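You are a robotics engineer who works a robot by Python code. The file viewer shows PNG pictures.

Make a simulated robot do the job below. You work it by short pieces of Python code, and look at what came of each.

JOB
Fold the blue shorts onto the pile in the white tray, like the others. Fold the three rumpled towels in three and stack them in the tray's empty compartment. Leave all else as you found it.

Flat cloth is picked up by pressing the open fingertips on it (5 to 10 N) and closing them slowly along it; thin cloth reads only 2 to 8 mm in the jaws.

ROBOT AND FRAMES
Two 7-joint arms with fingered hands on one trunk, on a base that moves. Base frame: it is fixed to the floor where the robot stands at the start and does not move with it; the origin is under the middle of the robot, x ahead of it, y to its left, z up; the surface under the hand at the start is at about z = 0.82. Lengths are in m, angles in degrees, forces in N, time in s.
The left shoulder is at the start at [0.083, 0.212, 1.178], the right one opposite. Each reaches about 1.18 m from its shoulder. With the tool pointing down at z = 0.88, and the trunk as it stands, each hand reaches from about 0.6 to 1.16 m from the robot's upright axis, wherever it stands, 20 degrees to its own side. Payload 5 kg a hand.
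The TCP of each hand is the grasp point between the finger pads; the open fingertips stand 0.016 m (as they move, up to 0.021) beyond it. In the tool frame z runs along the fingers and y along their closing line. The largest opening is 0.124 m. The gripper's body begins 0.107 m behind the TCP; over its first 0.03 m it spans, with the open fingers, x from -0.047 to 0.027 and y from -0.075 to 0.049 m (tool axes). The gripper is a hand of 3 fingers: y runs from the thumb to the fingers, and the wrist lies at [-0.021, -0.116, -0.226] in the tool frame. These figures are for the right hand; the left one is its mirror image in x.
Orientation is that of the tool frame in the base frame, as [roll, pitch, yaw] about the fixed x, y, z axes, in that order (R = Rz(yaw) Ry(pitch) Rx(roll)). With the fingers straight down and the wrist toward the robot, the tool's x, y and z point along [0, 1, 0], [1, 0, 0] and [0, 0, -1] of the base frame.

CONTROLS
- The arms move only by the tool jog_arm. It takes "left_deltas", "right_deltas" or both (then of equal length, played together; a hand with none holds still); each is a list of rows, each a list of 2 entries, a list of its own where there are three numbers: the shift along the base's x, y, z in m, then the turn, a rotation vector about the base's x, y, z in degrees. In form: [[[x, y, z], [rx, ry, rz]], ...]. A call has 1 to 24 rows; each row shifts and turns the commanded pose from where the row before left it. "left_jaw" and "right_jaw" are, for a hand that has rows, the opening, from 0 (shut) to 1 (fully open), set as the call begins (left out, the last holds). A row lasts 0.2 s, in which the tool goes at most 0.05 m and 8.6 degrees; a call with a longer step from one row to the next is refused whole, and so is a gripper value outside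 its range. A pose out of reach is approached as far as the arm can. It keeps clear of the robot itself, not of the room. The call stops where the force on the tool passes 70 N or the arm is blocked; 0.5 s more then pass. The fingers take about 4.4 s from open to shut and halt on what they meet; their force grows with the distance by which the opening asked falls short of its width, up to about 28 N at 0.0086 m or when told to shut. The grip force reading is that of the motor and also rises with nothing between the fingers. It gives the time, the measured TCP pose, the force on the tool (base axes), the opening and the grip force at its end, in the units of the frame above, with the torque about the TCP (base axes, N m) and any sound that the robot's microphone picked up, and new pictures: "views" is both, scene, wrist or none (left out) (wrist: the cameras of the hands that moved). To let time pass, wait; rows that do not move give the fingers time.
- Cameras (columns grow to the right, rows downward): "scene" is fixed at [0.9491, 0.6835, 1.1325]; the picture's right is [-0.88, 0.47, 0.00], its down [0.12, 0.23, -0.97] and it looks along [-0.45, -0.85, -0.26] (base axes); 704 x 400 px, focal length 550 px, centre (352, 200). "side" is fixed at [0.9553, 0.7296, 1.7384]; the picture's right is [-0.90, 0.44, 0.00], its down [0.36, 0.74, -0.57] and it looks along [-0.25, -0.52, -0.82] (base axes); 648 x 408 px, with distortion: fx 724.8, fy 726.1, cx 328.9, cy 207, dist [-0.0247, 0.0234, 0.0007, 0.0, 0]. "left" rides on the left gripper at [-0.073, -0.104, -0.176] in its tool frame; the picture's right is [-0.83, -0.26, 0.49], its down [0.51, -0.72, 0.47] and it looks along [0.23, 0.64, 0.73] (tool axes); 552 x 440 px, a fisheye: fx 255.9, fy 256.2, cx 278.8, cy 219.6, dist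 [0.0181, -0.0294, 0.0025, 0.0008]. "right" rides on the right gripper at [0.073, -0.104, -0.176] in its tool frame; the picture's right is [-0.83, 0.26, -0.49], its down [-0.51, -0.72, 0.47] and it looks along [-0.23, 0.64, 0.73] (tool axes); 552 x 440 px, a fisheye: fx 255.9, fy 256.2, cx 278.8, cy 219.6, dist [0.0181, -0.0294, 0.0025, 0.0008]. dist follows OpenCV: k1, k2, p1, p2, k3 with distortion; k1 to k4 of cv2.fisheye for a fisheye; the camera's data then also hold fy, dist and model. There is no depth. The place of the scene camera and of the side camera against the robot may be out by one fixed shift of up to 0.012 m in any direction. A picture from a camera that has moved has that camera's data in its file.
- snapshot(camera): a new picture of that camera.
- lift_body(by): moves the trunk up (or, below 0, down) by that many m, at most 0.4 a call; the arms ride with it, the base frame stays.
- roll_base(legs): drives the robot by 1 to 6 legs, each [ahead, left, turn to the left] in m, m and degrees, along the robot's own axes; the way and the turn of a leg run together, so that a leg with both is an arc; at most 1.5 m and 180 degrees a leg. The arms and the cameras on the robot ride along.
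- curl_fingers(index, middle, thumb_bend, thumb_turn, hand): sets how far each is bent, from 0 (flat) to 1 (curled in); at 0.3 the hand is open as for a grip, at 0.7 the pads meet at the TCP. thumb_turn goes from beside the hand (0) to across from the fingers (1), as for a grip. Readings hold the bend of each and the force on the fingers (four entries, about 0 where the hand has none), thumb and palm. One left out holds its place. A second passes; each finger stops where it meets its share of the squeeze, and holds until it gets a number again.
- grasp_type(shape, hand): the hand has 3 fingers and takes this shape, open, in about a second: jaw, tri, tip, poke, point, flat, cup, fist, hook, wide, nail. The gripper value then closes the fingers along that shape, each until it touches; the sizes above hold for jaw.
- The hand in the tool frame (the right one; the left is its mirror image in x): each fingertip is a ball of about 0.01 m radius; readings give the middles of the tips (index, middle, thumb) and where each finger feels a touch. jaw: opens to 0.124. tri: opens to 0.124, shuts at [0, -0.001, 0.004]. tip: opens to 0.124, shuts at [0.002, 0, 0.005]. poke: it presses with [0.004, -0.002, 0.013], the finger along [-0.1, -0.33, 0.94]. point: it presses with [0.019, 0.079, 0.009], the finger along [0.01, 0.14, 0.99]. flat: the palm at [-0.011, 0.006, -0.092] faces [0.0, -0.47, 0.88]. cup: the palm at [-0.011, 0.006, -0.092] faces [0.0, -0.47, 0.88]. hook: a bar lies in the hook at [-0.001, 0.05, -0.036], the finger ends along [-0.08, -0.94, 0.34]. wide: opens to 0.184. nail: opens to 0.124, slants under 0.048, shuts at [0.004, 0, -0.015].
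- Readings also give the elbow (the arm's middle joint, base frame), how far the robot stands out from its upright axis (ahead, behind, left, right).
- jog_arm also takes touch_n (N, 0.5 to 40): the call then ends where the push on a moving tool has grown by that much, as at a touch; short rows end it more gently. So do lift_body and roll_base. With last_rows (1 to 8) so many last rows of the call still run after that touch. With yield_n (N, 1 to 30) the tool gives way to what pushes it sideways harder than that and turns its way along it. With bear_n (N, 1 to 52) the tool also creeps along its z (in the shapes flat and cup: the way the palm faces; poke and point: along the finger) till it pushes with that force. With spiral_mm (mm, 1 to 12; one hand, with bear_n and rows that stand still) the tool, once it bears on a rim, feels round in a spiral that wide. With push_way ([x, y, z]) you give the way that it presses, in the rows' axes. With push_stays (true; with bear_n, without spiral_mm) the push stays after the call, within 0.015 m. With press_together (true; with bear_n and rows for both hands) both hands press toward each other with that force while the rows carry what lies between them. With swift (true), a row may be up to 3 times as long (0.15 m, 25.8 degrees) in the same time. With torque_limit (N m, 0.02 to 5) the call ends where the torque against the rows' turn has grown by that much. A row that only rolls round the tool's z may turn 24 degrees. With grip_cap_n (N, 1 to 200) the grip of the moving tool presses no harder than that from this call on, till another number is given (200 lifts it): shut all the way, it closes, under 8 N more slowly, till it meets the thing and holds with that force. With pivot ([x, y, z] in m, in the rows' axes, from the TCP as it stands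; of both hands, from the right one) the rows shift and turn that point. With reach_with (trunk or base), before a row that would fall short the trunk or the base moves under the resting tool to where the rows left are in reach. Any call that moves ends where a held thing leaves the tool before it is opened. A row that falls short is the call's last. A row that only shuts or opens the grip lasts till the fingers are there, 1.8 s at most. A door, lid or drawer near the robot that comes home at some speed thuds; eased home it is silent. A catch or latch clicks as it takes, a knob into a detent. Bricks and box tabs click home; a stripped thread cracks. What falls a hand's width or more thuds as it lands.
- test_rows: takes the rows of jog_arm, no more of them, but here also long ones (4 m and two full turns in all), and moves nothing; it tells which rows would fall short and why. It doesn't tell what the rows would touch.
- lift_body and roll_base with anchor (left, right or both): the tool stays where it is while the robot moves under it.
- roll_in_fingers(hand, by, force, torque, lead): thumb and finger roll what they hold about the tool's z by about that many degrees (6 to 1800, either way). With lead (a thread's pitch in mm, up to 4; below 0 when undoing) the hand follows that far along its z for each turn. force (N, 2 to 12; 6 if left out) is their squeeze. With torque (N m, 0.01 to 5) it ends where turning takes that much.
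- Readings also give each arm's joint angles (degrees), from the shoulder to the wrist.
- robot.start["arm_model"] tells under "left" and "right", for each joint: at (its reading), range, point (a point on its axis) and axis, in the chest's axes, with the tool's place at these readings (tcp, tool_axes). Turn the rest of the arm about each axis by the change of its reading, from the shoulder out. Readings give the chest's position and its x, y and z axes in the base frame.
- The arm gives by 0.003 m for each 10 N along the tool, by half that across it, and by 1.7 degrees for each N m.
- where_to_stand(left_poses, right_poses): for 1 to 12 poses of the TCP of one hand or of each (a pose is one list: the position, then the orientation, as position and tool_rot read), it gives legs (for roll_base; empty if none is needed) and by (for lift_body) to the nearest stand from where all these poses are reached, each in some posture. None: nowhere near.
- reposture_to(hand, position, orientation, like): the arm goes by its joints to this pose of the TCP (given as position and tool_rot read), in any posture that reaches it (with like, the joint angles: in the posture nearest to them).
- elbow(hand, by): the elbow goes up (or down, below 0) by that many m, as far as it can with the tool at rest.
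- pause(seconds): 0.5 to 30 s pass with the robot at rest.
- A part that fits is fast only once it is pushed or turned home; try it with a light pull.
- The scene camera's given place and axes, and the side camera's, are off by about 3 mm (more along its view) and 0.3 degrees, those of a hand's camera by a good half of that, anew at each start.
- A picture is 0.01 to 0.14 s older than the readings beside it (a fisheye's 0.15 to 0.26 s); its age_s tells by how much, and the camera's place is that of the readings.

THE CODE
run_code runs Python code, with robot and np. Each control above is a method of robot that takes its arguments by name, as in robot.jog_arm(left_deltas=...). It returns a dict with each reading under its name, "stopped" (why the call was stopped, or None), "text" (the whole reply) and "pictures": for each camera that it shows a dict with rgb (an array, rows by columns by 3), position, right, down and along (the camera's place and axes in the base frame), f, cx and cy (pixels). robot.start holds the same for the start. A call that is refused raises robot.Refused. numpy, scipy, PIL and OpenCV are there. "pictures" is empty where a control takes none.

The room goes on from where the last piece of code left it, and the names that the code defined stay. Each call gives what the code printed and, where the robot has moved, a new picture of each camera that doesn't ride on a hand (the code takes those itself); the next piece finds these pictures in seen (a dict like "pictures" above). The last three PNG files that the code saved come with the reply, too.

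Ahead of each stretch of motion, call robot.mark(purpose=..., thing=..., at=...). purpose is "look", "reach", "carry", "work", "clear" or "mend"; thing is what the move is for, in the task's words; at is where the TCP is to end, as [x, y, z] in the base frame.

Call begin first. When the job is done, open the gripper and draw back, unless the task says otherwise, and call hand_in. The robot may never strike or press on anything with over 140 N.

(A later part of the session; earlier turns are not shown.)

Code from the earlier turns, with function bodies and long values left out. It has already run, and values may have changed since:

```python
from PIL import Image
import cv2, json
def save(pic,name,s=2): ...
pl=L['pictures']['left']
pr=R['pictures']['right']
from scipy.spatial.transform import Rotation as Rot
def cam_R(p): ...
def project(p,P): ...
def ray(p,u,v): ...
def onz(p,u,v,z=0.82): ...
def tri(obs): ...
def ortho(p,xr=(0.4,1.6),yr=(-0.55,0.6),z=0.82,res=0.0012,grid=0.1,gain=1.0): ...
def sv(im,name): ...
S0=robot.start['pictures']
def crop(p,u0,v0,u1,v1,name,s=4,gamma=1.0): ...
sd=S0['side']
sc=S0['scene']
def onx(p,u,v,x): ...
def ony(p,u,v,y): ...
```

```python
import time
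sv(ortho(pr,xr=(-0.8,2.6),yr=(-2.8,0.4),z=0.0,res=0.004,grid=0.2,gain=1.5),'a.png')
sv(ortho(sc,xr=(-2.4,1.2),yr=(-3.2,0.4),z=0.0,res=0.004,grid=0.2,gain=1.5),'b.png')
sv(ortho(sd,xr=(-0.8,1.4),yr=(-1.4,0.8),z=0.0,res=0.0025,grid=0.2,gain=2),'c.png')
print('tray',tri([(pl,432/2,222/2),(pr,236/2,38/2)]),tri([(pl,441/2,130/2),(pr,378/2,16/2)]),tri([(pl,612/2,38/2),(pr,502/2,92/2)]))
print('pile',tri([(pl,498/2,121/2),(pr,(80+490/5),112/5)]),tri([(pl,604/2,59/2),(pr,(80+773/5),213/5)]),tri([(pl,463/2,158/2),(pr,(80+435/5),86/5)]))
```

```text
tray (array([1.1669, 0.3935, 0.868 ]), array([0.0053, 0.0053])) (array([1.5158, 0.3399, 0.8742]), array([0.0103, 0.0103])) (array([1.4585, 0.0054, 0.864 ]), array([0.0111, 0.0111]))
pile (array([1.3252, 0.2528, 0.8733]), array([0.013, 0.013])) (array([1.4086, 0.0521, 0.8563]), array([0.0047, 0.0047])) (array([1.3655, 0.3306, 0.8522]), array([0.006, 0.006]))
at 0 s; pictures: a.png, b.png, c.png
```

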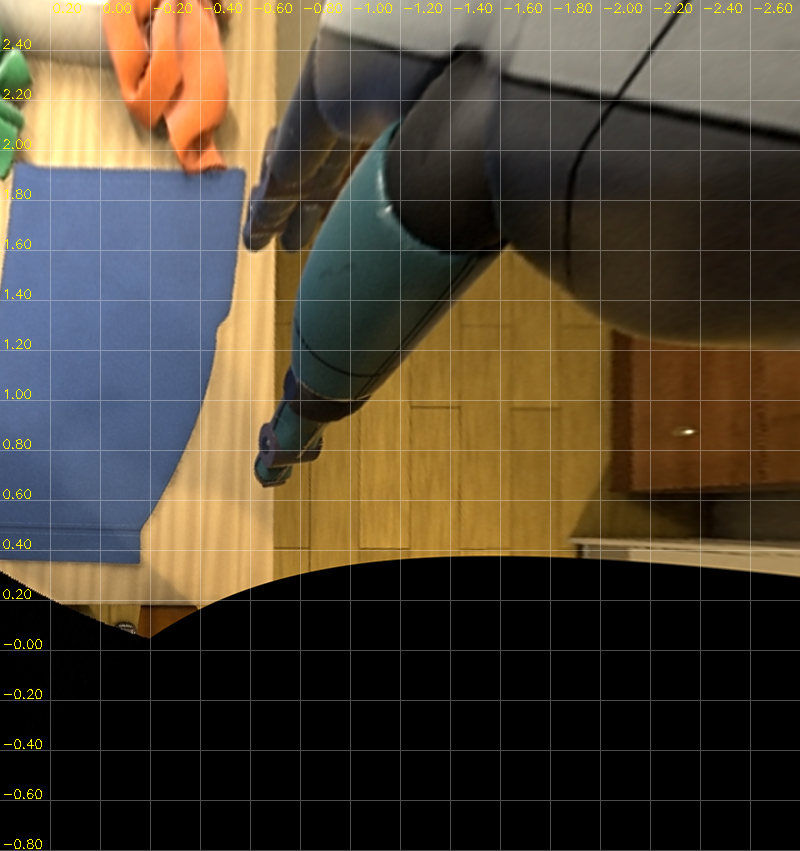

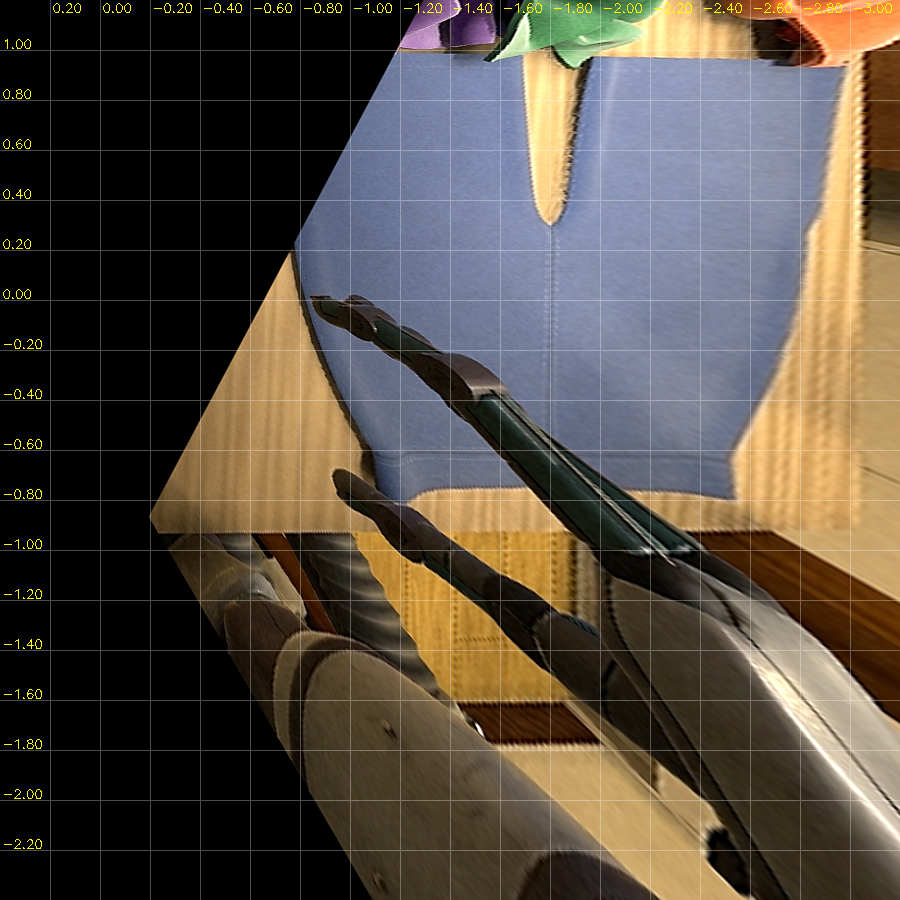

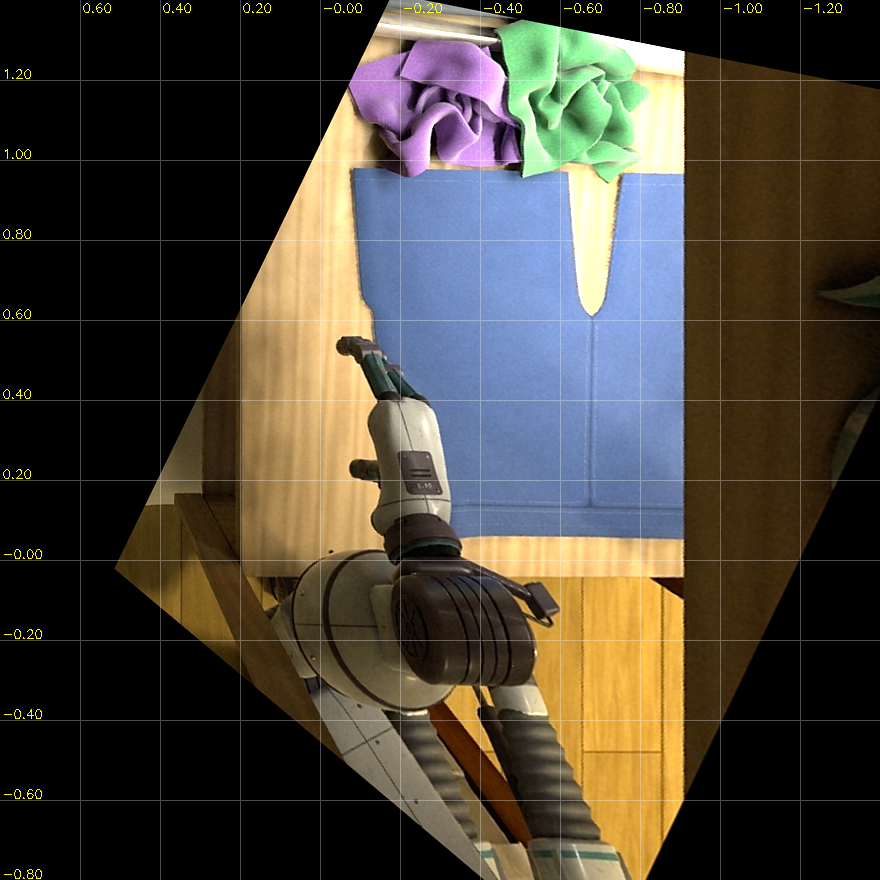

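```python
AM=robot.start['arm_model']
def fk_chest(hand,q):
    m=AM[hand]; dq=np.radians(np.array(q)-np.array(m['at']))
    R=np.eye(3); t=np.zeros(3); pts=[]
    for i in range(7):
        p=np.array(m['point'][i]); a=np.array(m['axis'][i]); a=a/np.linalg.norm(a)
        pts.append(R@p+t)
        Ri=Rot.from_rotvec(a*dq[i]).as_matrix()
        t=R@(p-Ri@p)+t; R=R@Ri
    return R@np.array(m['tcp'])+t, R@np.array(m['tool_axes']).T, np.array(pts)
def fk(hand,q,st):
    C=np.array(st['chest axes']).T; c=np.array(st['chest position'])
    p,R,pts=fk_chest(hand,q); return C@p+c, C@R, pts@C.T+c
st=robot.start
for h in ('left','right'):
    p,R,pts=fk(h,st[h+'_joint angles'],st); print(p,Rot.from_matrix(R).as_euler('xyz',degrees=True)); print(pts)
r=robot.where_to_stand(left_poses=[[0.5,-0.18,0.83,180,0,180],[0.5,0.18,0.83,180,0,180]],right_poses=[[0.95,-0.3,0.83,180,0,180],[0.95,0.3,0.83,180,0,180]])
print(r)
r=robot.test_rows(left_deltas=[[[0.3,0,-0.08],[0,0,0]],[[0.2,0,0],[0,0,0]]])
print(r)
```

```text
[0.6772 0.3437 0.9131] [179.564   -0.0159  89.7689]
[[0.083  0.128  1.1775]
 [0.083  0.2118 1.1775]
 [0.1382 0.2578 1.0533]
 [0.2988 0.3709 0.7797]
 [0.4018 0.3779 0.8825]
 [0.5597 0.3654 1.1376]
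 [0.5931 0.3653 1.094 ]]
[ 0.634  -0.2839  1.005 ] [-179.7464    0.1507   89.5593]
[[ 0.083  -0.1279  1.1775]
 [ 0.083  -0.2116  1.1775]
 [ 0.1336 -0.3369  1.1292]
 [ 0.2847 -0.6204  1.0281]
 [ 0.3808 -0.5313  1.0919]
 [ 0.5189 -0.3038  1.231 ]
 [ 0.5519 -0.3042  1.1869]]
{'stopped': None, 'text': 'legs: [[0.075, 0.0, 0.0], [0.0, 0.0, 15.0]]\nby: -0.2', 'legs': [[0.075, 0.0, 0.0], [0.0, 0.0, 15.0]], 'by': -0.2, 'pictures': {}}
{'stopped': None, 'text': 'left hand would fall short: row 2 (row 2: the arm is stretched; short by 0.075 m and 0.0 degrees; no clear posture reaches the last pose from here; it does with the base 0.1 m ahead and 0.0 to the left and the trunk moved by -0.3; with reach_with the robot looks for a place from which the rows are in reach)\nleft fingertips at the last pose, as now bent (base frame): [[1.248, 0.334, 0.829], [1.248, 0.359, 0.829], [1.105, 0.344, 0.831]]', 'left hand would fall short': 'row 2 (row 2: the arm is stretched; short by 0.075 m and 0.0 degrees; no clear posture reaches the last pose from here; it does with the base 0.1 m ahead and 0.0 to the left and the trunk moved by -0.3; with reach_with the robot looks for a place from which the rows are in reach)', 'left fingertips at the last pose, as now bent (base frame)': [[1.248, 0.334, 0.829], [1.248, 0.359, 0.829], [1.105, 0.344, 0.831]], 'pictures': {}}
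at 0 s; pictures: scene, side
```

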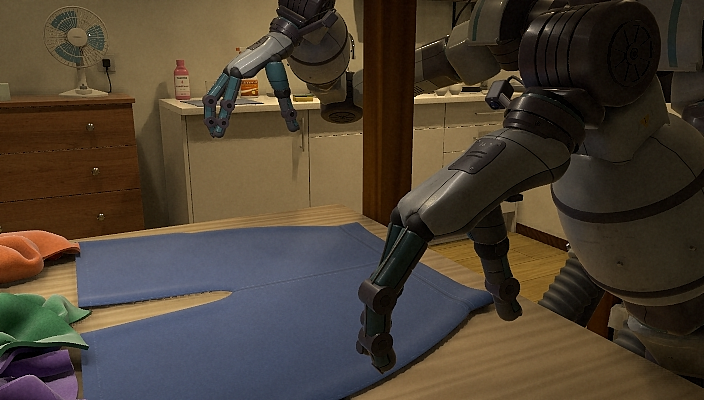

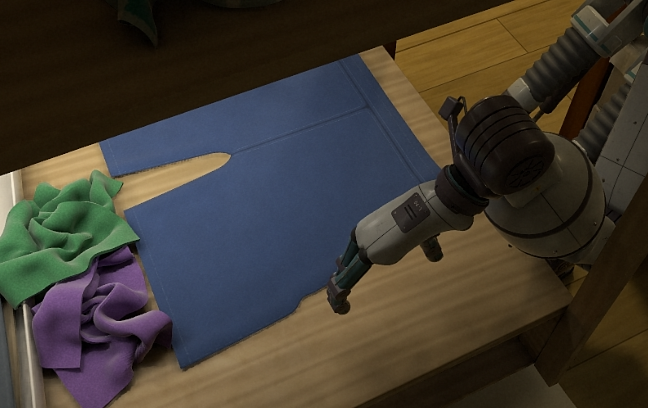

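```python
def brief(r):
    keys=['stopped','time','left_position','left_tool_rot','left_contact_force','left_gripper_width','left_grasp_force','left_elbow','left_joint angles','right_position','right_tool_rot','right_contact_force','right_gripper_width','right_grasp_force','right_elbow','right_joint angles','robot x, y, heading','chest position','trunk travel left (down, up)']
    print(' | '.join('%s %s'%(k.replace('left_','L').replace('right_','R'),r[k]) for k in keys if k in r))
    known=set(robot.start.keys())
    for k in r:
        if k not in known: print('  +',k,':',r[k])
ST=dict(robot.start)
def upd(r):
    for k,v in r.items():
        if k not in('pictures',): ST[k]=v
    return r
robot.mark(purpose='reach',thing='blue shorts',at=[0.2,0.07,0.91])
r=upd(robot.roll_base(legs=[[-0.02,-0.17,0],[-0.48,-0.12,0]]))
brief(r)
pl1=robot.snapshot(camera='left')['pictures']['left']; pr1=robot.snapshot(camera='right')['pictures']['right']
crop(pl1,0,0,552,440,'a.png',1.6,0.6); crop(pr1,0,0,552,440,'b.png',1.6,0.6)
```

```text
stopped stopped in leg 2: the robot was blocked (the scanner: something stands in the base's way); the commanded pose is now the measured one | time 5.1 | Lposition [0.6226, 0.1644, 0.9129] | Ltool_rot [179.6, 0.0, 89.7] | Lcontact_force [-0.2, -0.2, 0.1] | Lgripper_width 0.1235 | Lgrasp_force 0.1 | Lelbow [0.244, 0.192, 0.7802] | Ljoint angles [55.4, 18.7, 9.7, 123.1, 21.9, -110.8, 2.4] | Rposition [0.5788, -0.4629, 1.005] | Rtool_rot [-179.7, 0.2, 89.5] | Rcontact_force [-0.1, -0.1, -0.3] | Rgripper_width 0.1239 | Rgrasp_force 0.1 | Relbow [0.2302, -0.7988, 1.0279] | Rjoint angles [77.8, 60.8, -30.3, 130.9, -124.0, 95.8, -130.2] | robot x, y, heading [-0.0538, -0.1756, 0.2] | chest position [0.0112, -0.1786, 1.188] | trunk travel left (down, up)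 [-0.372, 0.192]
  + stops so far : 1
  + stopped in leg 2 : the robot was blocked (the scanner: something stands in the base's way); the commanded pose is now the measured one
at 5 s; pictures: scene, side, a.png, b.png
```

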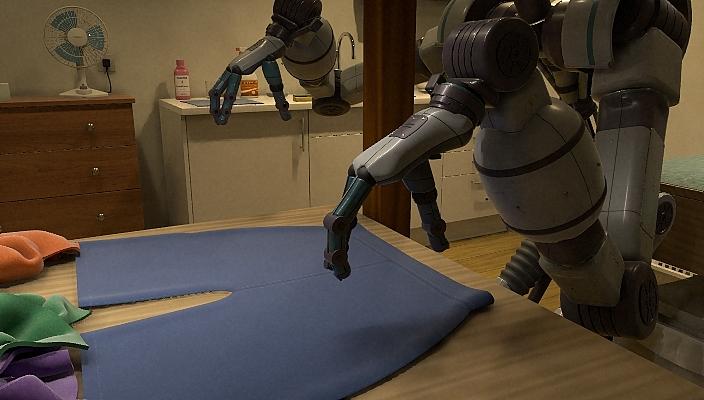

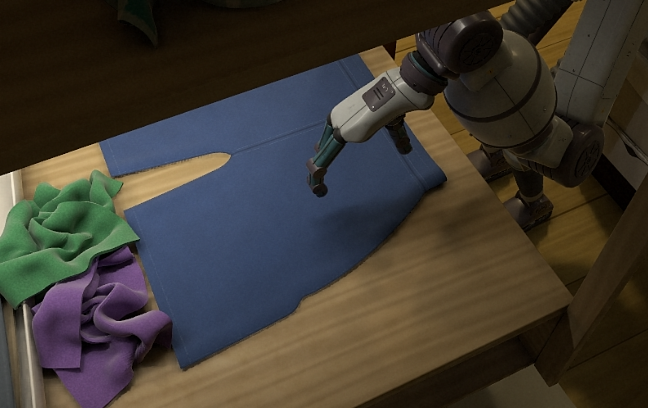

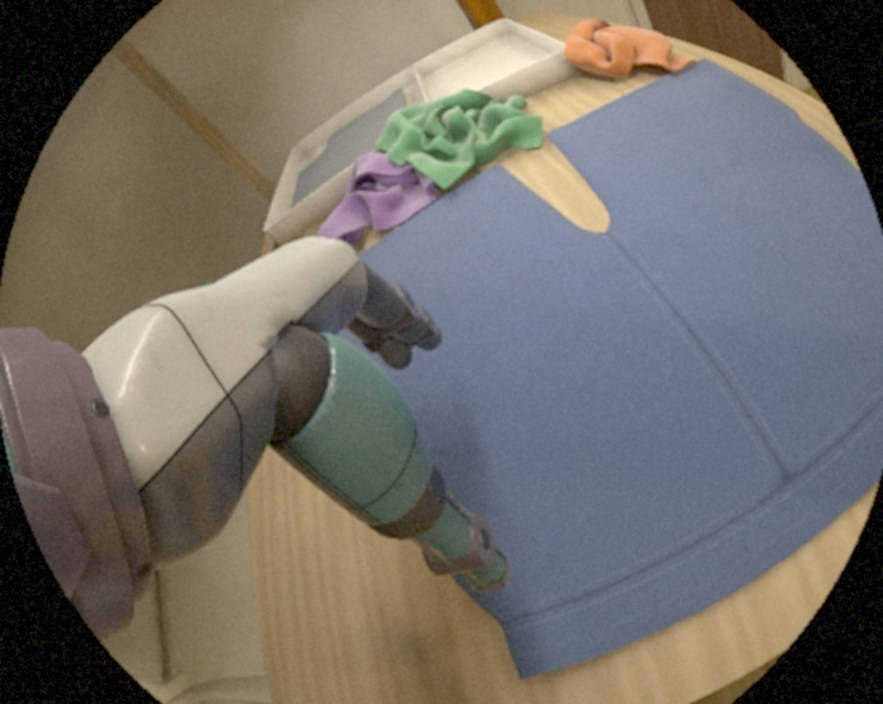

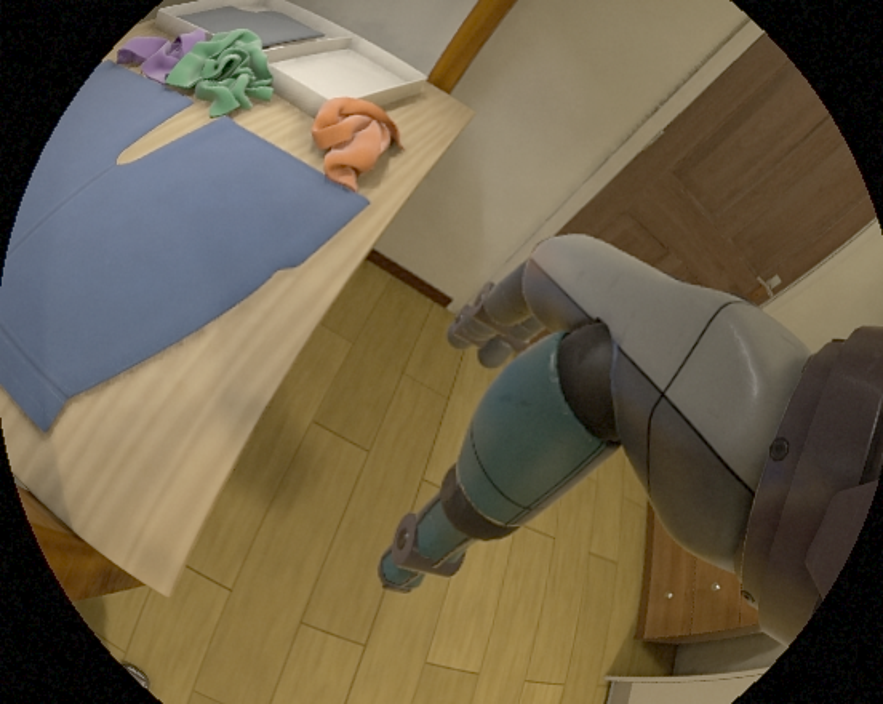

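```python
print(r['text'])
crop(seen['scene'],440,60,704,400,'a.png',3.2,0.45)
crop(seen['side'],400,0,648,330,'b.png',3.2,0.45)
sv(ortho(seen['side'],xr=(-0.9,0.6),yr=(-1.0,0.6),z=0.0,res=0.002,grid=0.1,gain=3),'c.png')
```

```text
time: 5.1
left_position: [0.6226, 0.1644, 0.9129]
left_tool_rot: [179.6, 0.0, 89.7]
left_contact_force: [-0.2, -0.2, 0.1]
left_torque: [0.03, -0.02, 0.03]
left_gripper_width: 0.1235
left_grasp_force: 0.1
left_shape: jaw
left_bend: [0.3, 0.3, 0.3, 0.97]
left_finger forces: [0.0, 0.0, 0.0, 0.0, 0.1, 0.0]
left_fingertips: [[-0.0093, 0.0709, 0.0043], [0.0155, 0.0719, 0.0053], [-0.0002, -0.0716, 0.002]]
left_joint angles: [55.4, 18.7, 9.7, 123.1, 21.9, -110.8, 2.4]
left_elbow: [0.244, 0.192, 0.7802]
right_position: [0.5788, -0.4629, 1.005]
right_tool_rot: [-179.7, 0.2, 89.5]
right_contact_force: [-0.1, -0.1, -0.3]
right_torque: [0.01, -0.04, 0.01]
right_gripper_width: 0.1239
right_grasp_force: 0.1
right_shape: jaw
right_bend: [0.3, 0.3, 0.3, 0.97]
right_finger forces: [0.1, 0.1, 0.0, 0.0, 0.0, 0.0]
right_fingertips: [[0.0088, 0.0711, 0.0041], [-0.0161, 0.0721, 0.0045], [0.0001, -0.0716, 0.0015]]
right_joint angles: [77.8, 60.8, -30.3, 130.9, -124.0, 95.8, -130.2]
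right_elbow: [0.2302, -0.7988, 1.0279]
trunk travel left (down, up): [-0.372, 0.192]
robot x, y, heading: [-0.0538, -0.1756, 0.2]
stands out: [0.77, 0.28, 0.45, 0.72]
chest position: [0.0112, -0.1786, 1.188]
chest axes: [[0.8535, -0.0007, -0.5211], [0.0008, 1.0, 0.0], [0.5211, -0.0004, 0.8535]]
stops so far: 1
stopped in leg 2: the robot was blocked (the scanner: something stands in the base's way); the commanded pose is now the measured one
at 5 s; pictures: a.png, b.png, c.png
```

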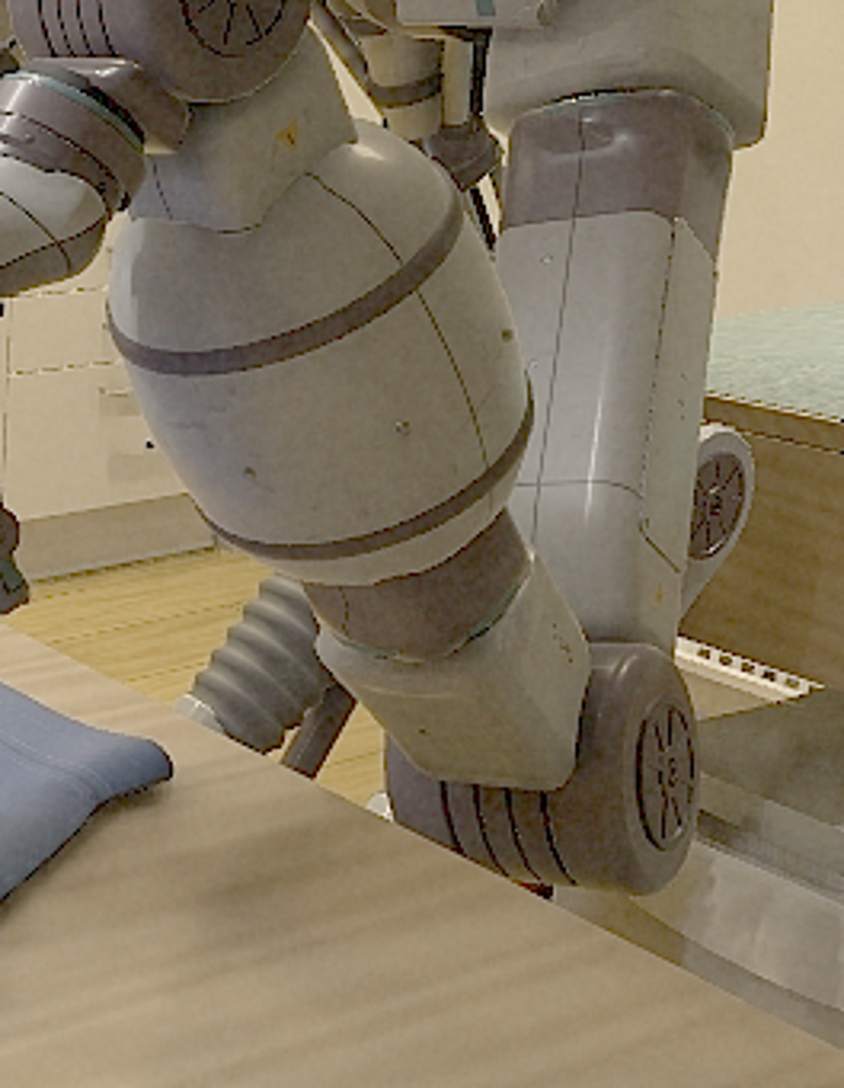

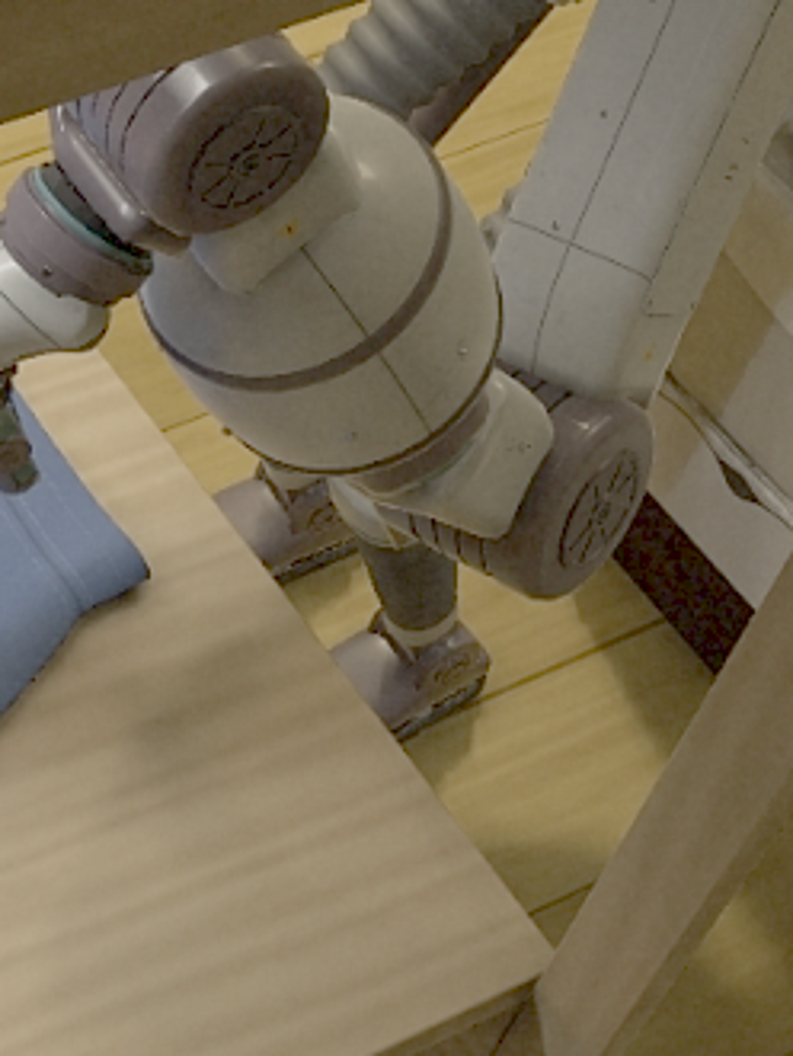

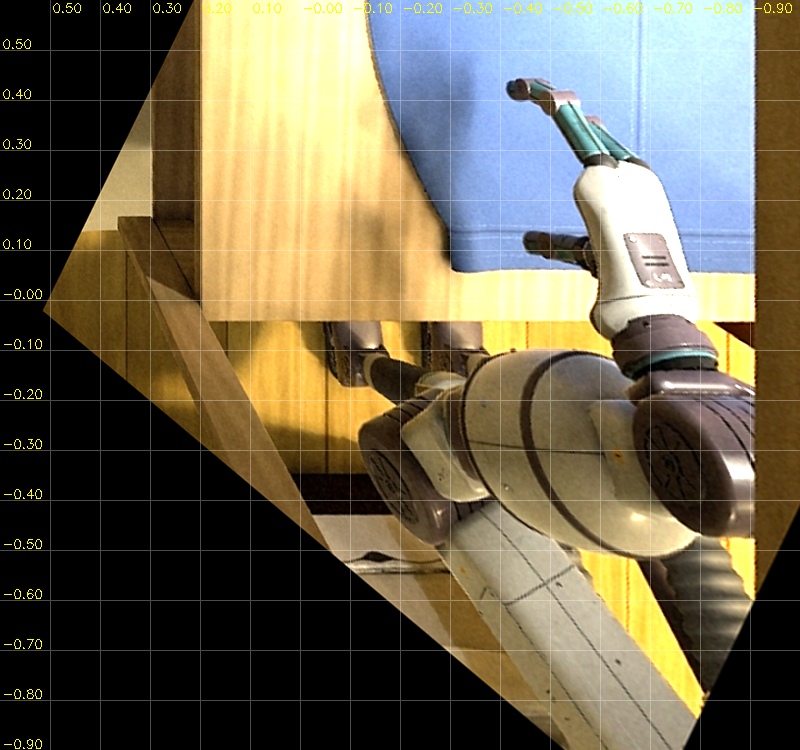

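```python
def legs_for(wps,cur=None):
    x,y,h=cur if cur is not None else ST['robot x, y, heading']
    out=[]
    for X,Y,H in wps:
        d=np.array([X-x,Y-y]); t=np.radians(H-h); a=np.radians(h)+t/2
        v=np.array([[np.cos(a),np.sin(a)],[-np.sin(a),np.cos(a)]])@d
        if abs(t)>1e-6: v=v*(t/2)/np.sin(t/2)
        out.append([float(round(v[0],4)),float(round(v[1],4)),float(round(H-h,2))]); x,y,h=X,Y,H
    return out
lg=legs_for([(-0.01,-0.40,15),(-0.01,-0.62,37),(0.03,-1.12,63)]); print(lg)
robot.mark(purpose='reach',thing='blue shorts',at=[0.03,-0.36,0.91])
r=upd(robot.roll_base(legs=lg)); brief(r)
pl1=robot.snapshot(camera='left')['pictures']['left']; pr1=robot.snapshot(camera='right')['pictures']['right']
crop(pl1,0,0,552,440,'a.png',1.6,0.6); crop(pr1,0,0,552,440,'b.png',1.6,0.6)
```

```text
[[0.0138, -0.2289, 14.8], [-0.097, -0.199, 22.0], [-0.3604, -0.3551, 26.0]]
stopped None | time 13.1 | Lposition [0.0169, -0.3492, 0.9134] | Ltool_rot [179.6, -0.1, 152.5] | Lcontact_force [0.1, -0.1, 0.0] | Lgripper_width 0.1235 | Lgrasp_force 0.1 | Lelbow [-0.181, -0.673, 0.7801] | Ljoint angles [55.4, 18.7, 9.7, 123.1, 21.9, -110.8, 2.4] | Rposition [0.5551, -0.6753, 1.0051] | Rtool_rot [-179.7, 0.1, 152.3] | Rcontact_force [0.0, 0.0, -0.1] | Rgripper_width 0.1239 | Rgrasp_force 0.1 | Relbow [0.694, -1.1391, 1.0278] | Rjoint angles [77.8, 60.8, -30.3, 130.9, -124.0, 95.8, -130.2] | robot x, y, heading [0.0148, -1.1096, 62.9] | chest position [0.0428, -1.0501, 1.1883] | trunk travel left (down, up) [-0.372, 0.192]
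  + stops so far : 1
at 13 s; pictures: scene, side, a.png, b.png
```

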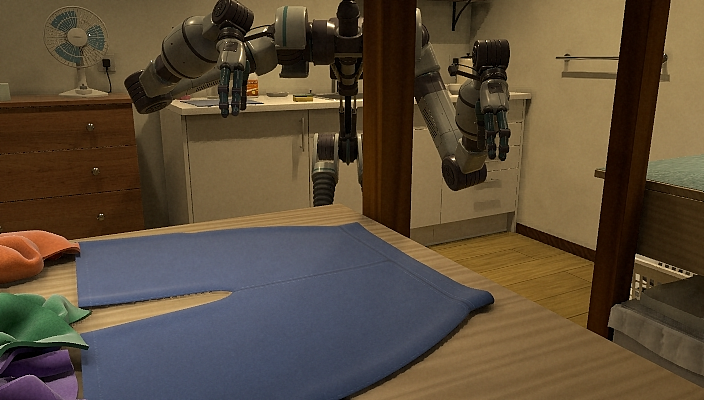

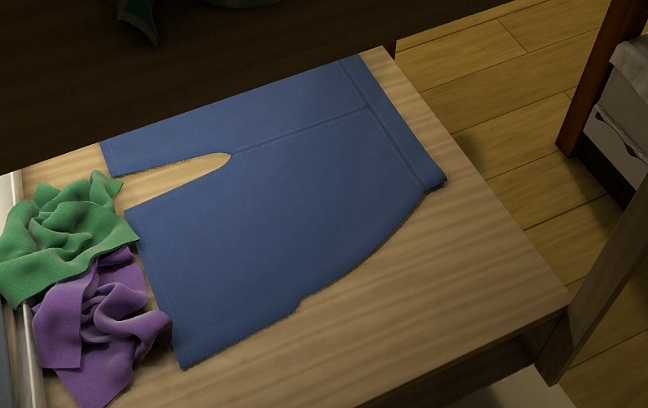

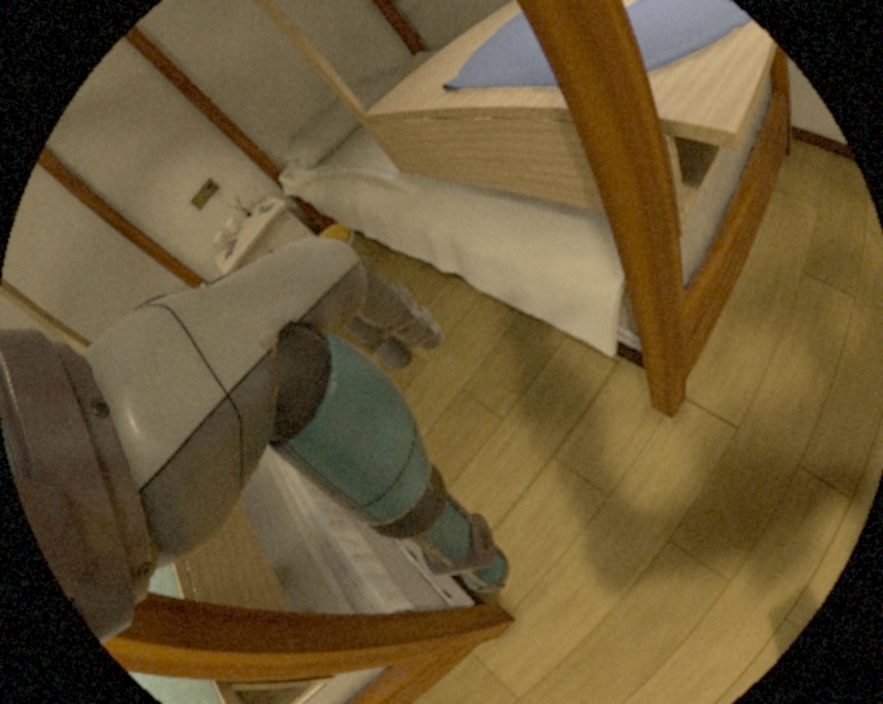

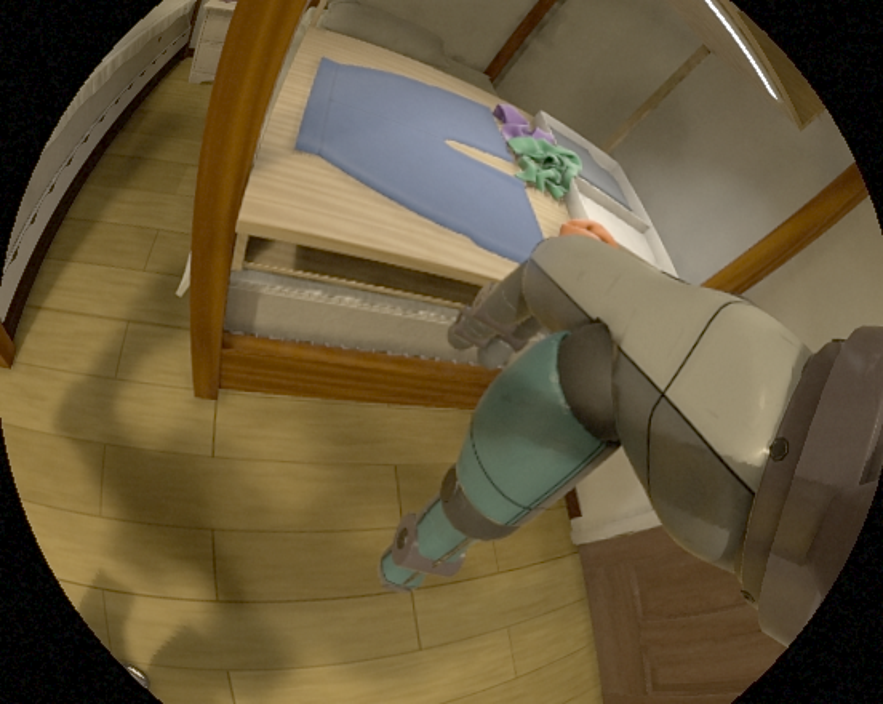

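```python
crop(pr1,380,0,552,140,'a.png',6,0.7)
for u,v in [(805,128),(705,48),(775,97),(828,108),(612,150)]:
    print(u,v,onx(pr1,u/1.6,v/1.6,1.55))
print('posts feet',onz(pr1,197/1.6,398/1.6,0),onz(pr1,217/1.6,399/1.6,0),onz(pl1,672/1.6,416/1.6,0),onz(pl1,514/1.6,620/1.6,0))
print('wall',onz(pr1,572/1.6,518/1.6,0),onz(pr1,577/1.6,545/1.6,0),onz(pr1,600/1.6,690/1.6,0))
print('rail',ony(pr1,300/1.6,398/1.6,-0.25),ony(pr1,300/1.6,345/1.6,-0.25))
```

```text
805 128 [ 1.55   -0.0405  1.4549]
705 48 [1.55   0.4666 1.4314]
775 97 [1.55   0.1077 1.4589]
828 108 [ 1.55   -0.0433  1.5683]
612 150 [1.55   0.4317 0.8676]
posts feet [ 0.3607 -0.2699  0.    ] [ 0.4224 -0.2665  0.    ] [ 0.3592 -0.2529  0.    ] [-0.3262 -0.2508  0.    ]
wall [ 1.7255 -0.7097  0.    ] [ 1.7219 -0.825   0.    ] [ 1.7137 -1.4916  0.    ]
rail [ 0.6762 -0.25    0.0271] [ 0.6108 -0.25    0.346 ]
at 13 s; pictures: a.png
```

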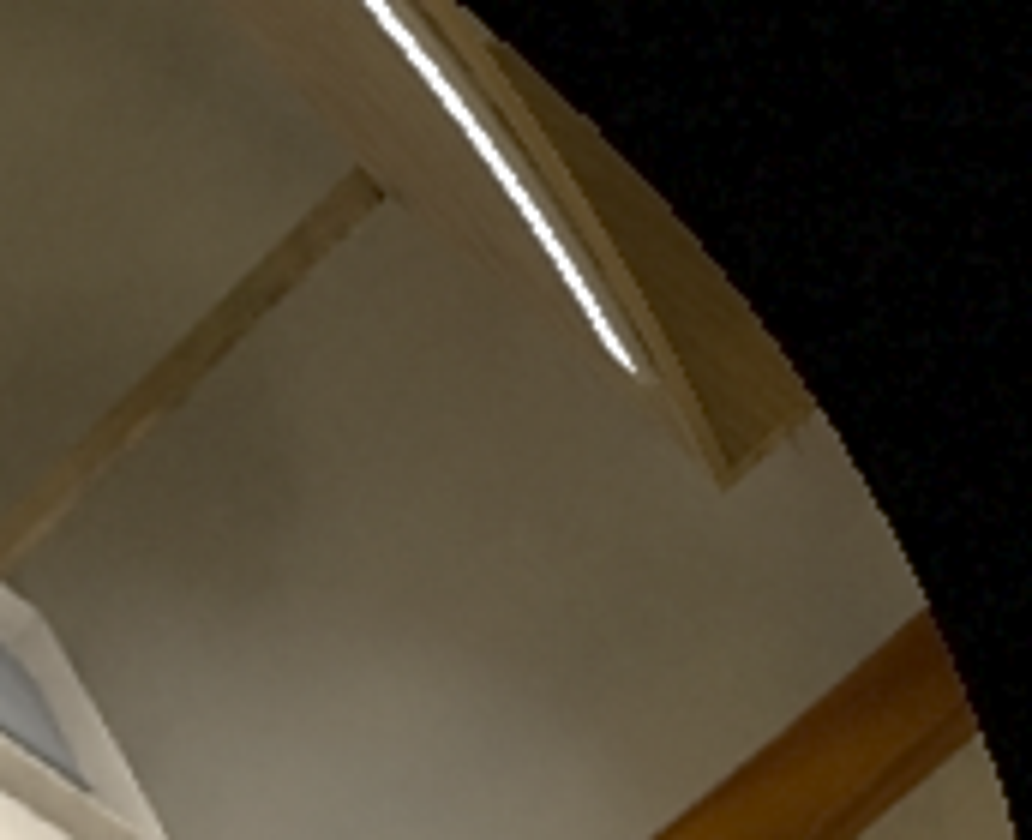

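```python
from scipy.optimize import least_squares
def rpy2R(r): return Rot.from_euler('xyz',r,degrees=True).as_matrix()
def R2rpy(R): return Rot.from_matrix(R).as_euler('xyz',degrees=True)
def chest_at(bx,by,h,st=None):
    st=st or ST
    x0,y0,h0=st['robot x, y, heading']
    Rz=Rot.from_euler('z',h-h0,degrees=True).as_matrix()
    c=np.array(st['chest position'])-[x0,y0,0]; C=np.array(st['chest axes']).T
    return {'chest position':Rz@c+[bx,by,0],'chest axes':(Rz@C).T,'robot x, y, heading':[bx,by,h]}
def ik(hand,p,R,q0,st,ez=None,w=0.002):
    rg=np.array(AM[hand]['range']); q0=np.clip(np.array(q0,float),rg[:,0]+0.5,rg[:,1]-0.5)
    def f(q):
        P,RR,pts=fk(hand,q,st)
        e=[*(P-p)*10,*Rot.from_matrix(RR@R.T).as_rotvec()*3,*np.radians(q-q0)*w*10]
        if ez is not None: e.append((pts[3,2]-ez)*1.0)
        return e
    s=least_squares(f,q0,bounds=(rg[:,0],rg[:,1]))
    P,RR,pts=fk(hand,s.x,st)
    return s.x,np.linalg.norm(P-p),np.degrees(np.linalg.norm(Rot.from_matrix(RR@R.T).as_rotvec())),pts
def Rdown(yaw=0,pitch=0,roll=0):
    # yaw: 0 = fingers pointing to +y (wrist toward robot at heading 90), + = ccw; pitch>0 tips the fingers forward
    return Rot.from_euler('z',yaw,degrees=True).as_matrix()@Rot.from_euler('x',pitch,degrees=True).as_matrix()@Rot.from_euler('y',roll,degrees=True).as_matrix()@rpy2R([180,0,180])
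stB=chest_at(0.95,-0.88,90)
qn=[60,35,-5,120,40,-100,20]
for hand,p,yaw in [('left',[0.5,-0.18,0.84],0),('left',[0.5,-0.18,0.84],25),('left',[0.5,0.18,0.84],25),('right',[0.93,-0.3,0.84],0),('right',[0.93,-0.3,0.84],25),('right',[0.93,0.29,0.84],10),('right',[1.3,0.2,0.9],-10),('left',[0.7,-0.25,1.0],0),('right',[1.2,-0.25,1.0],0)]:
    for ez in (0.85,0.95,1.05):
        q,e,ea,pts=ik(hand,np.array(p),Rdown(yaw),qn,stB,ez)
        print(hand,p,yaw,q.round(0),'%.3f %.1f'%(e,ea),'elbow',pts[3].round(2),'wrist',pts[5].round(2))
```

```text
left [0.5, -0.18, 0.84] 0 [ 46.  43.   4. 112.  41. -86.  12.] 0.000 0.0 elbow [ 0.41 -0.68  0.85] wrist [ 0.48 -0.3   1.07]
left [0.5, -0.18, 0.84] 0 [ 47.  60. -10. 112.  49. -74.  25.] 0.000 0.0 elbow [ 0.33 -0.7   0.95] wrist [ 0.48 -0.3   1.07]
left [0.5, -0.18, 0.84] 0 [ 59.  72. -31. 112.  54. -62.  35.] 0.000 0.0 elbow [ 0.29 -0.69  1.05] wrist [ 0.48 -0.3   1.07]
left [0.5, -0.18, 0.84] 25 [ 48.  43.  -2. 115.  25. -94.  38.] 0.000 0.0 elbow [ 0.41 -0.66  0.85] wrist [ 0.53 -0.29  1.07]
left [0.5, -0.18, 0.84] 25 [ 52.  59. -17. 115.  35. -86.  53.] 0.000 0.0 elbow [ 0.33 -0.67  0.95] wrist [ 0.53 -0.29  1.07]
left [0.5, -0.18, 0.84] 25 [ 67.  71. -41. 115.  41. -77.  65.] 0.000 0.0 elbow [ 0.29 -0.67  1.05] wrist [ 0.53 -0.29  1.07]
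left [0.5, 0.18, 0.84] 25 [ 94.  13.   5.  40.  -6. -67.  13.] 0.003 0.4 elbow [ 0.63 -0.36  1.  ] wrist [0.53 0.06 1.06]
left [0.5, 0.18, 0.84] 25 [ 95.  13.   3.  38.  -5. -66.  14.] 0.001 0.2 elbow [ 0.63 -0.36  1.  ] wrist [0.53 0.06 1.06]
left [0.5, 0.18, 0.84] 25 [101.  26. -43.  37.  32. -63.  30.] 0.000 0.0 elbow [ 0.55 -0.38  1.05] wrist [0.53 0.07 1.07]
right [0.93, -0.3, 0.84] 0 [  72.   24.  -56.  131.   17. -111.   64.] 0.000 0.0 elbow [ 1.33 -0.49  0.85] wrist [ 0.95 -0.42  1.07]
right [0.93, -0.3, 0.84] 0 [  87.   31.  -72.  131.   28. -105.   80.] 0.000 0.0 elbow [ 1.38 -0.44  0.95] wrist [ 0.95 -0.42  1.07]
right [0.93, -0.3, 0.84] 0 [103.  33. -88. 131.  36. -97.  93.] 0.000 0.0 elbow [ 1.39 -0.4   1.05] wrist [ 0.95 -0.42  1.07]
right [0.93, -0.3, 0.84] 25 [ 69.  29. -50. 131.  29. -96.  42.] 0.000 0.0 elbow [ 1.37 -0.52  0.85] wrist [ 1.   -0.4   1.07]
right [0.93, -0.3, 0.84] 25 [ 85.  37. -68. 131.  35. -87.  56.] 0.000 0.0 elbow [ 1.42 -0.47  0.95] wrist [ 1.   -0.4   1.07]
right [0.93, -0.3, 0.84] 25 [101.  40. -85. 131.  39. -78.  67.] 0.000 0.0 elbow [ 1.44 -0.43  1.05] wrist [ 1.   -0.4   1.07]
right [0.93, 0.29, 0.84] 10 [108. -10.  -7.  12.   3. -45.   3.] 0.055 6.8 elbow [ 1.07 -0.33  1.1 ] wrist [0.99 0.1  1.06]
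right [0.93, 0.29, 0.84] 10 [109. -10. -12.  11.   7. -44.   4.] 0.055 6.8 elbow [ 1.07 -0.33  1.11] wrist [0.98 0.1  1.06]
right [0.93, 0.29, 0.84] 10 [109.  -9. -20.  10.  15. -44.   5.] 0.055 6.7 elbow [ 1.07 -0.33  1.11] wrist [0.98 0.1  1.06]
right [1.3, 0.2, 0.9] -10 [ 98.   9.   3.  41.   0. -70.   1.] 0.003 0.5 elbow [ 1.23 -0.35  1.02] wrist [1.3  0.08 1.12]
right [1.3, 0.2, 0.9] -10 [ 99.   9.   1.  39.   1. -70.   2.] 0.002 0.2 elbow [ 1.24 -0.35  1.03] wrist [1.3  0.08 1.12]
right [1.3, 0.2, 0.9] -10 [101.  17. -25.  38.  23. -68.  11.] 0.000 0.0 elbow [ 1.29 -0.35  1.05] wrist [1.3  0.08 1.13]
left [0.7, -0.25, 1.0] 0 [  67.   38.  -13.  133.   41. -115.   37.] 0.001 0.1 elbow [ 0.45 -0.54  0.89] wrist [ 0.68 -0.37  1.22]
left [0.7, -0.25, 1.0] 0 [  72.   48.  -22.  133.   48. -107.   46.] 0.000 0.0 elbow [ 0.39 -0.56  0.95] wrist [ 0.68 -0.37  1.23]
left [0.7, -0.25, 1.0] 0 [ 85.  61. -40. 133.  55. -95.  56.] 0.000 0.0 elbow [ 0.33 -0.58  1.05] wrist [ 0.68 -0.37  1.23]
right [1.2, -0.25, 1.0] 0 [  67.   37.  -12.  132.   41. -115.   36.] 0.001 0.1 elbow [ 1.44 -0.55  0.89] wrist [ 1.22 -0.37  1.22]
right [1.2, -0.25, 1.0] 0 [  72.   48.  -21.  132.   48. -107.   45.] 0.000 0.0 elbow [ 1.51 -0.56  0.95] wrist [ 1.22 -0.37  1.23]
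right [1.2, -0.25, 1.0] 0 [ 85.  61. -40. 132.  56. -94.  55.] 0.000 0.0 elbow [ 1.57 -0.58  1.05] wrist [ 1.22 -0.37  1.23]
at 13 s; pictures: none, as the robot has not moved
```

```python
def rel2world(p,base=None):
    x,y,h=base if base is not None else ST['robot x, y, heading']
    return Rot.from_euler('z',h,degrees=True).apply(p)+[x,y,0]
h=ST['robot x, y, heading'][2]
pR=rel2world([0.66,-0.27,1.02]); RR=Rdown(h-90)
q,e,ea,pts=ik('right',pR,RR,[72,48,-21,132,48,-107,45],ST,0.97); print(q.round(1),e,ea,pts[3])
robot.mark(purpose='reach',thing='blue shorts',at=pR.round(3).tolist())
try:
    r=upd(robot.reposture_to(hand='right',position=pR.tolist(),orientation=R2rpy(RR).tolist(),like=q.tolist())); brief(r)
except robot.Refused as ex: print('refused',ex)
```

```text
[  75.6   49.3  -22.2  127.3   50.4 -104.9   42.6] 1.2704663153386027e-06 0.00026444740625091134 [ 0.6672 -1.0731  0.9699]
stopped None | time 21.4 | Lposition [0.0168, -0.3488, 0.9131] | Ltool_rot [179.6, 0.0, 152.5] | Lcontact_force [-0.2, 0.1, 0.3] | Lgripper_width 0.1235 | Lgrasp_force 0.0 | Lelbow [-0.181, -0.673, 0.7801] | Ljoint angles [55.4, 18.7, 9.7, 123.1, 21.9, -110.9, 2.4] | Rposition [0.5557, -0.6453, 1.0195] | Rtool_rot [180.0, 0.0, 153.0] | Rcontact_force [-0.1, 0.2, 0.1] | Rgripper_width 0.1239 | Rgrasp_force 0.0 | Relbow [0.6922, -1.1022, 1.024] | Rjoint angles [81.7, 56.8, -32.0, 127.4, 55.2, -97.7, 48.0] | robot x, y, heading [0.0148, -1.1097, 62.9] | chest position [0.0426, -1.0496, 1.1882] | trunk travel left (down, up) [-0.372, 0.192]
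  + stops so far : 1
at 21 s; pictures: scene, side
```

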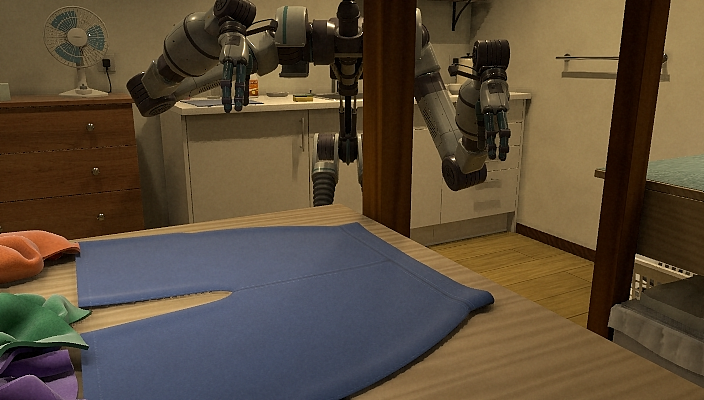

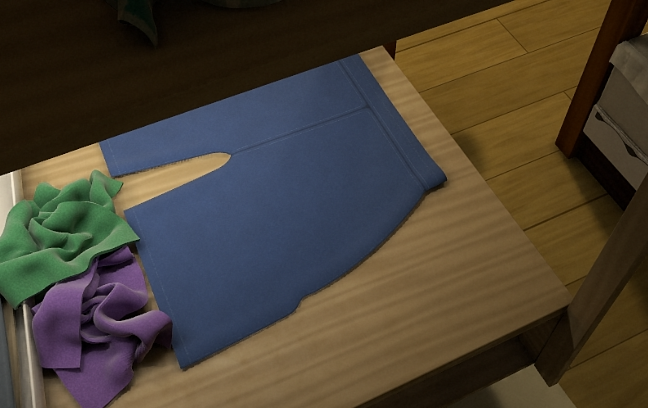

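```python
pL=rel2world([0.66,0.30,0.99]); RL=Rdown(h-90)
q,e,ea,pts=ik('left',pL,RL,[72,48,-21,132,48,-107,45],ST,0.97); print(q.round(1),e,ea,pts[3])
robot.mark(purpose='reach',thing='blue shorts',at=pL.round(3).tolist())
r=upd(robot.reposture_to(hand='left',position=pL.tolist(),orientation=R2rpy(RL).tolist(),like=q.tolist())); brief(r)
lg=legs_for([(0.55,-1.16,80),(0.88,-1.12,90),(0.93,-0.92,90)]); print(lg)
# check hand/elbow clearance to near post along the way
x,y,hh=ST['robot x, y, heading']
for L_ in lg:
    for k in range(10):
        a=np.radians(hh+L_[2]/20); x+=(L_[0]*np.cos(a)-L_[1]*np.sin(a))/10; y+=(L_[0]*np.sin(a)+L_[1]*np.cos(a))/10; hh+=L_[2]/10
        P=np.array([rel2world(p,(x,y,hh)) for p in ([0.75,0.30,0],[0.66,0.33,0],[0.54,0.32,0],[0.33,0.56,0],[0.75,-0.27,0])])
        if k%3==0: print(round(x,2),round(y,2),round(hh),np.hypot(P[:,0]-0.39,P[:,1]+0.232).round(2))
```

```text
[ 70.1  53.7 -20.6 127.2  50.6 -98.9  41.5] 2.805845608045887e-06 0.0007244835642569228 [-0.3783 -0.5784  0.9698]
stopped None | time 24.2 | Lposition [0.0482, -0.3854, 0.9895] | Ltool_rot [179.9, -0.1, 152.8] | Lcontact_force [-0.1, 0.0, 0.3] | Lgripper_width 0.1235 | Lgrasp_force 0.1 | Lelbow [-0.398, -0.5759, 0.9991] | Ljoint angles [73.1, 57.8, -25.9, 127.3, 52.8, -95.1, 44.4] | Rposition [0.5556, -0.6452, 1.0198] | Rtool_rot [-180.0, 0.0, 153.1] | Rcontact_force [-0.4, 0.2, 0.0] | Rgripper_width 0.1239 | Rgrasp_force 0.1 | Relbow [0.6922, -1.1022, 1.024] | Rjoint angles [81.7, 56.8, -32.0, 127.4, 55.2, -97.6, 48.0] | robot x, y, heading [0.0148, -1.1097, 62.9] | chest position [0.0425, -1.0497, 1.1883] | trunk travel left (down, up) [-0.372, 0.192]
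  + stops so far : 1
[[0.123, -0.5253, 17.1], [0.0687, -0.3257, 10.0], [0.2, -0.05, 0.0]]
0.07 -1.12 65 [0.28 0.37 0.46 0.77 0.41]
0.23 -1.15 70 [0.21 0.31 0.41 0.71 0.47]
0.39 -1.16 75 [0.16 0.25 0.37 0.65 0.53]
0.55 -1.16 80 [0.14 0.23 0.35 0.61 0.6 ]
0.58 -1.16 81 [0.14 0.23 0.35 0.6  0.62]
0.68 -1.15 84 [0.16 0.23 0.35 0.58 0.67]
0.78 -1.14 87 [0.19 0.25 0.36 0.57 0.72]
0.88 -1.12 90 [0.23 0.28 0.39 0.56 0.77]
0.89 -1.1 90 [0.23 0.27 0.37 0.54 0.77]
0.9 -1.04 90 [0.22 0.23 0.33 0.48 0.78]
0.92 -0.98 90 [0.23 0.21 0.29 0.42 0.8 ]
0.93 -0.92 90 [0.25 0.21 0.27 0.36 0.81]
at 24 s; pictures: scene, side
```

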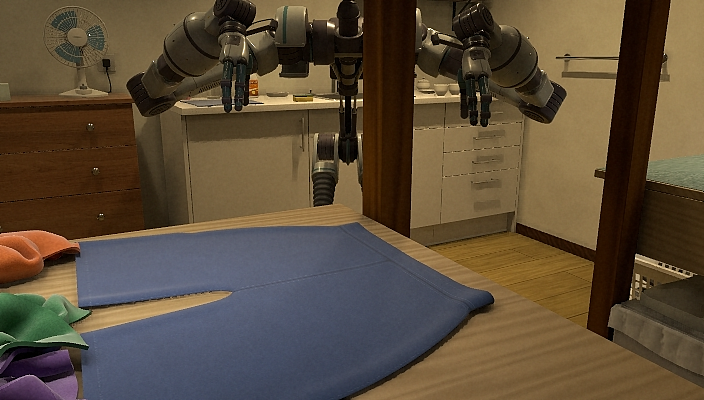

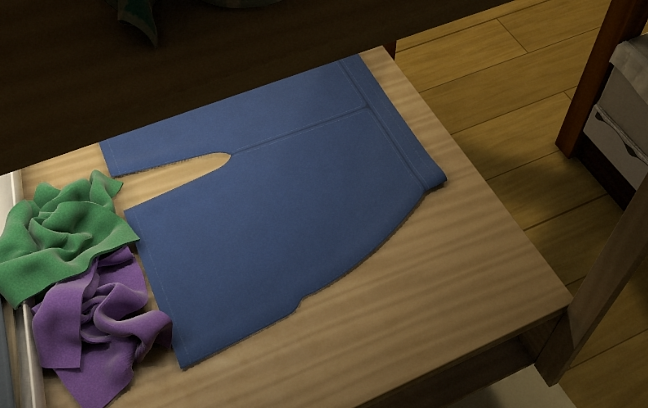

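```python
lg=legs_for([(0.55,-1.17,80),(0.88,-1.12,90),(0.93,-0.88,90)])
robot.mark(purpose='reach',thing='blue shorts',at=[0.63,-0.22,0.99])
r=upd(robot.roll_base(legs=lg)); brief(r)
def snap(c): return robot.snapshot(camera=c)['pictures'][c]
pl2=snap('left'); pr2=snap('right')
crop(pl2,0,0,552,440,'a.png',1.8,0.7); crop(pr2,0,0,552,440,'b.png',1.8,0.8)
sv(ortho(pr2,xr=(0.9,1.65),yr=(-0.4,0.5),z=0.85,res=0.001,gain=1.1),'c.png')
```

```text
stopped None | time 33.5 | Lposition [0.6198, -0.2256, 0.9875] | Ltool_rot [-179.7, -0.1, -179.8] | Lcontact_force [-0.1, 0.4, 0.0] | Lgripper_width 0.1239 | Lgrasp_force 0.1 | Lelbow [0.3111, -0.6031, 0.9992] | Ljoint angles [73.2, 57.7, -25.8, 127.2, 52.9, -95.2, 44.3] | Rposition [1.1896, -0.2223, 1.0174] | Rtool_rot [-179.7, -0.1, -179.5] | Rcontact_force [0.2, 0.8, -0.1] | Rgripper_width 0.1239 | Rgrasp_force 0.0 | Relbow [1.5211, -0.568, 1.0242] | Rjoint angles [81.8, 56.8, -32.0, 127.2, 55.4, -97.7, 47.9] | robot x, y, heading [0.9174, -0.888, 90.1] | chest position [0.9209, -0.8171, 1.1879] | trunk travel left (down, up) [-0.372, 0.192]
  + stops so far : 1
at 34 s; pictures: scene, side, a.png, b.png, c.png
```

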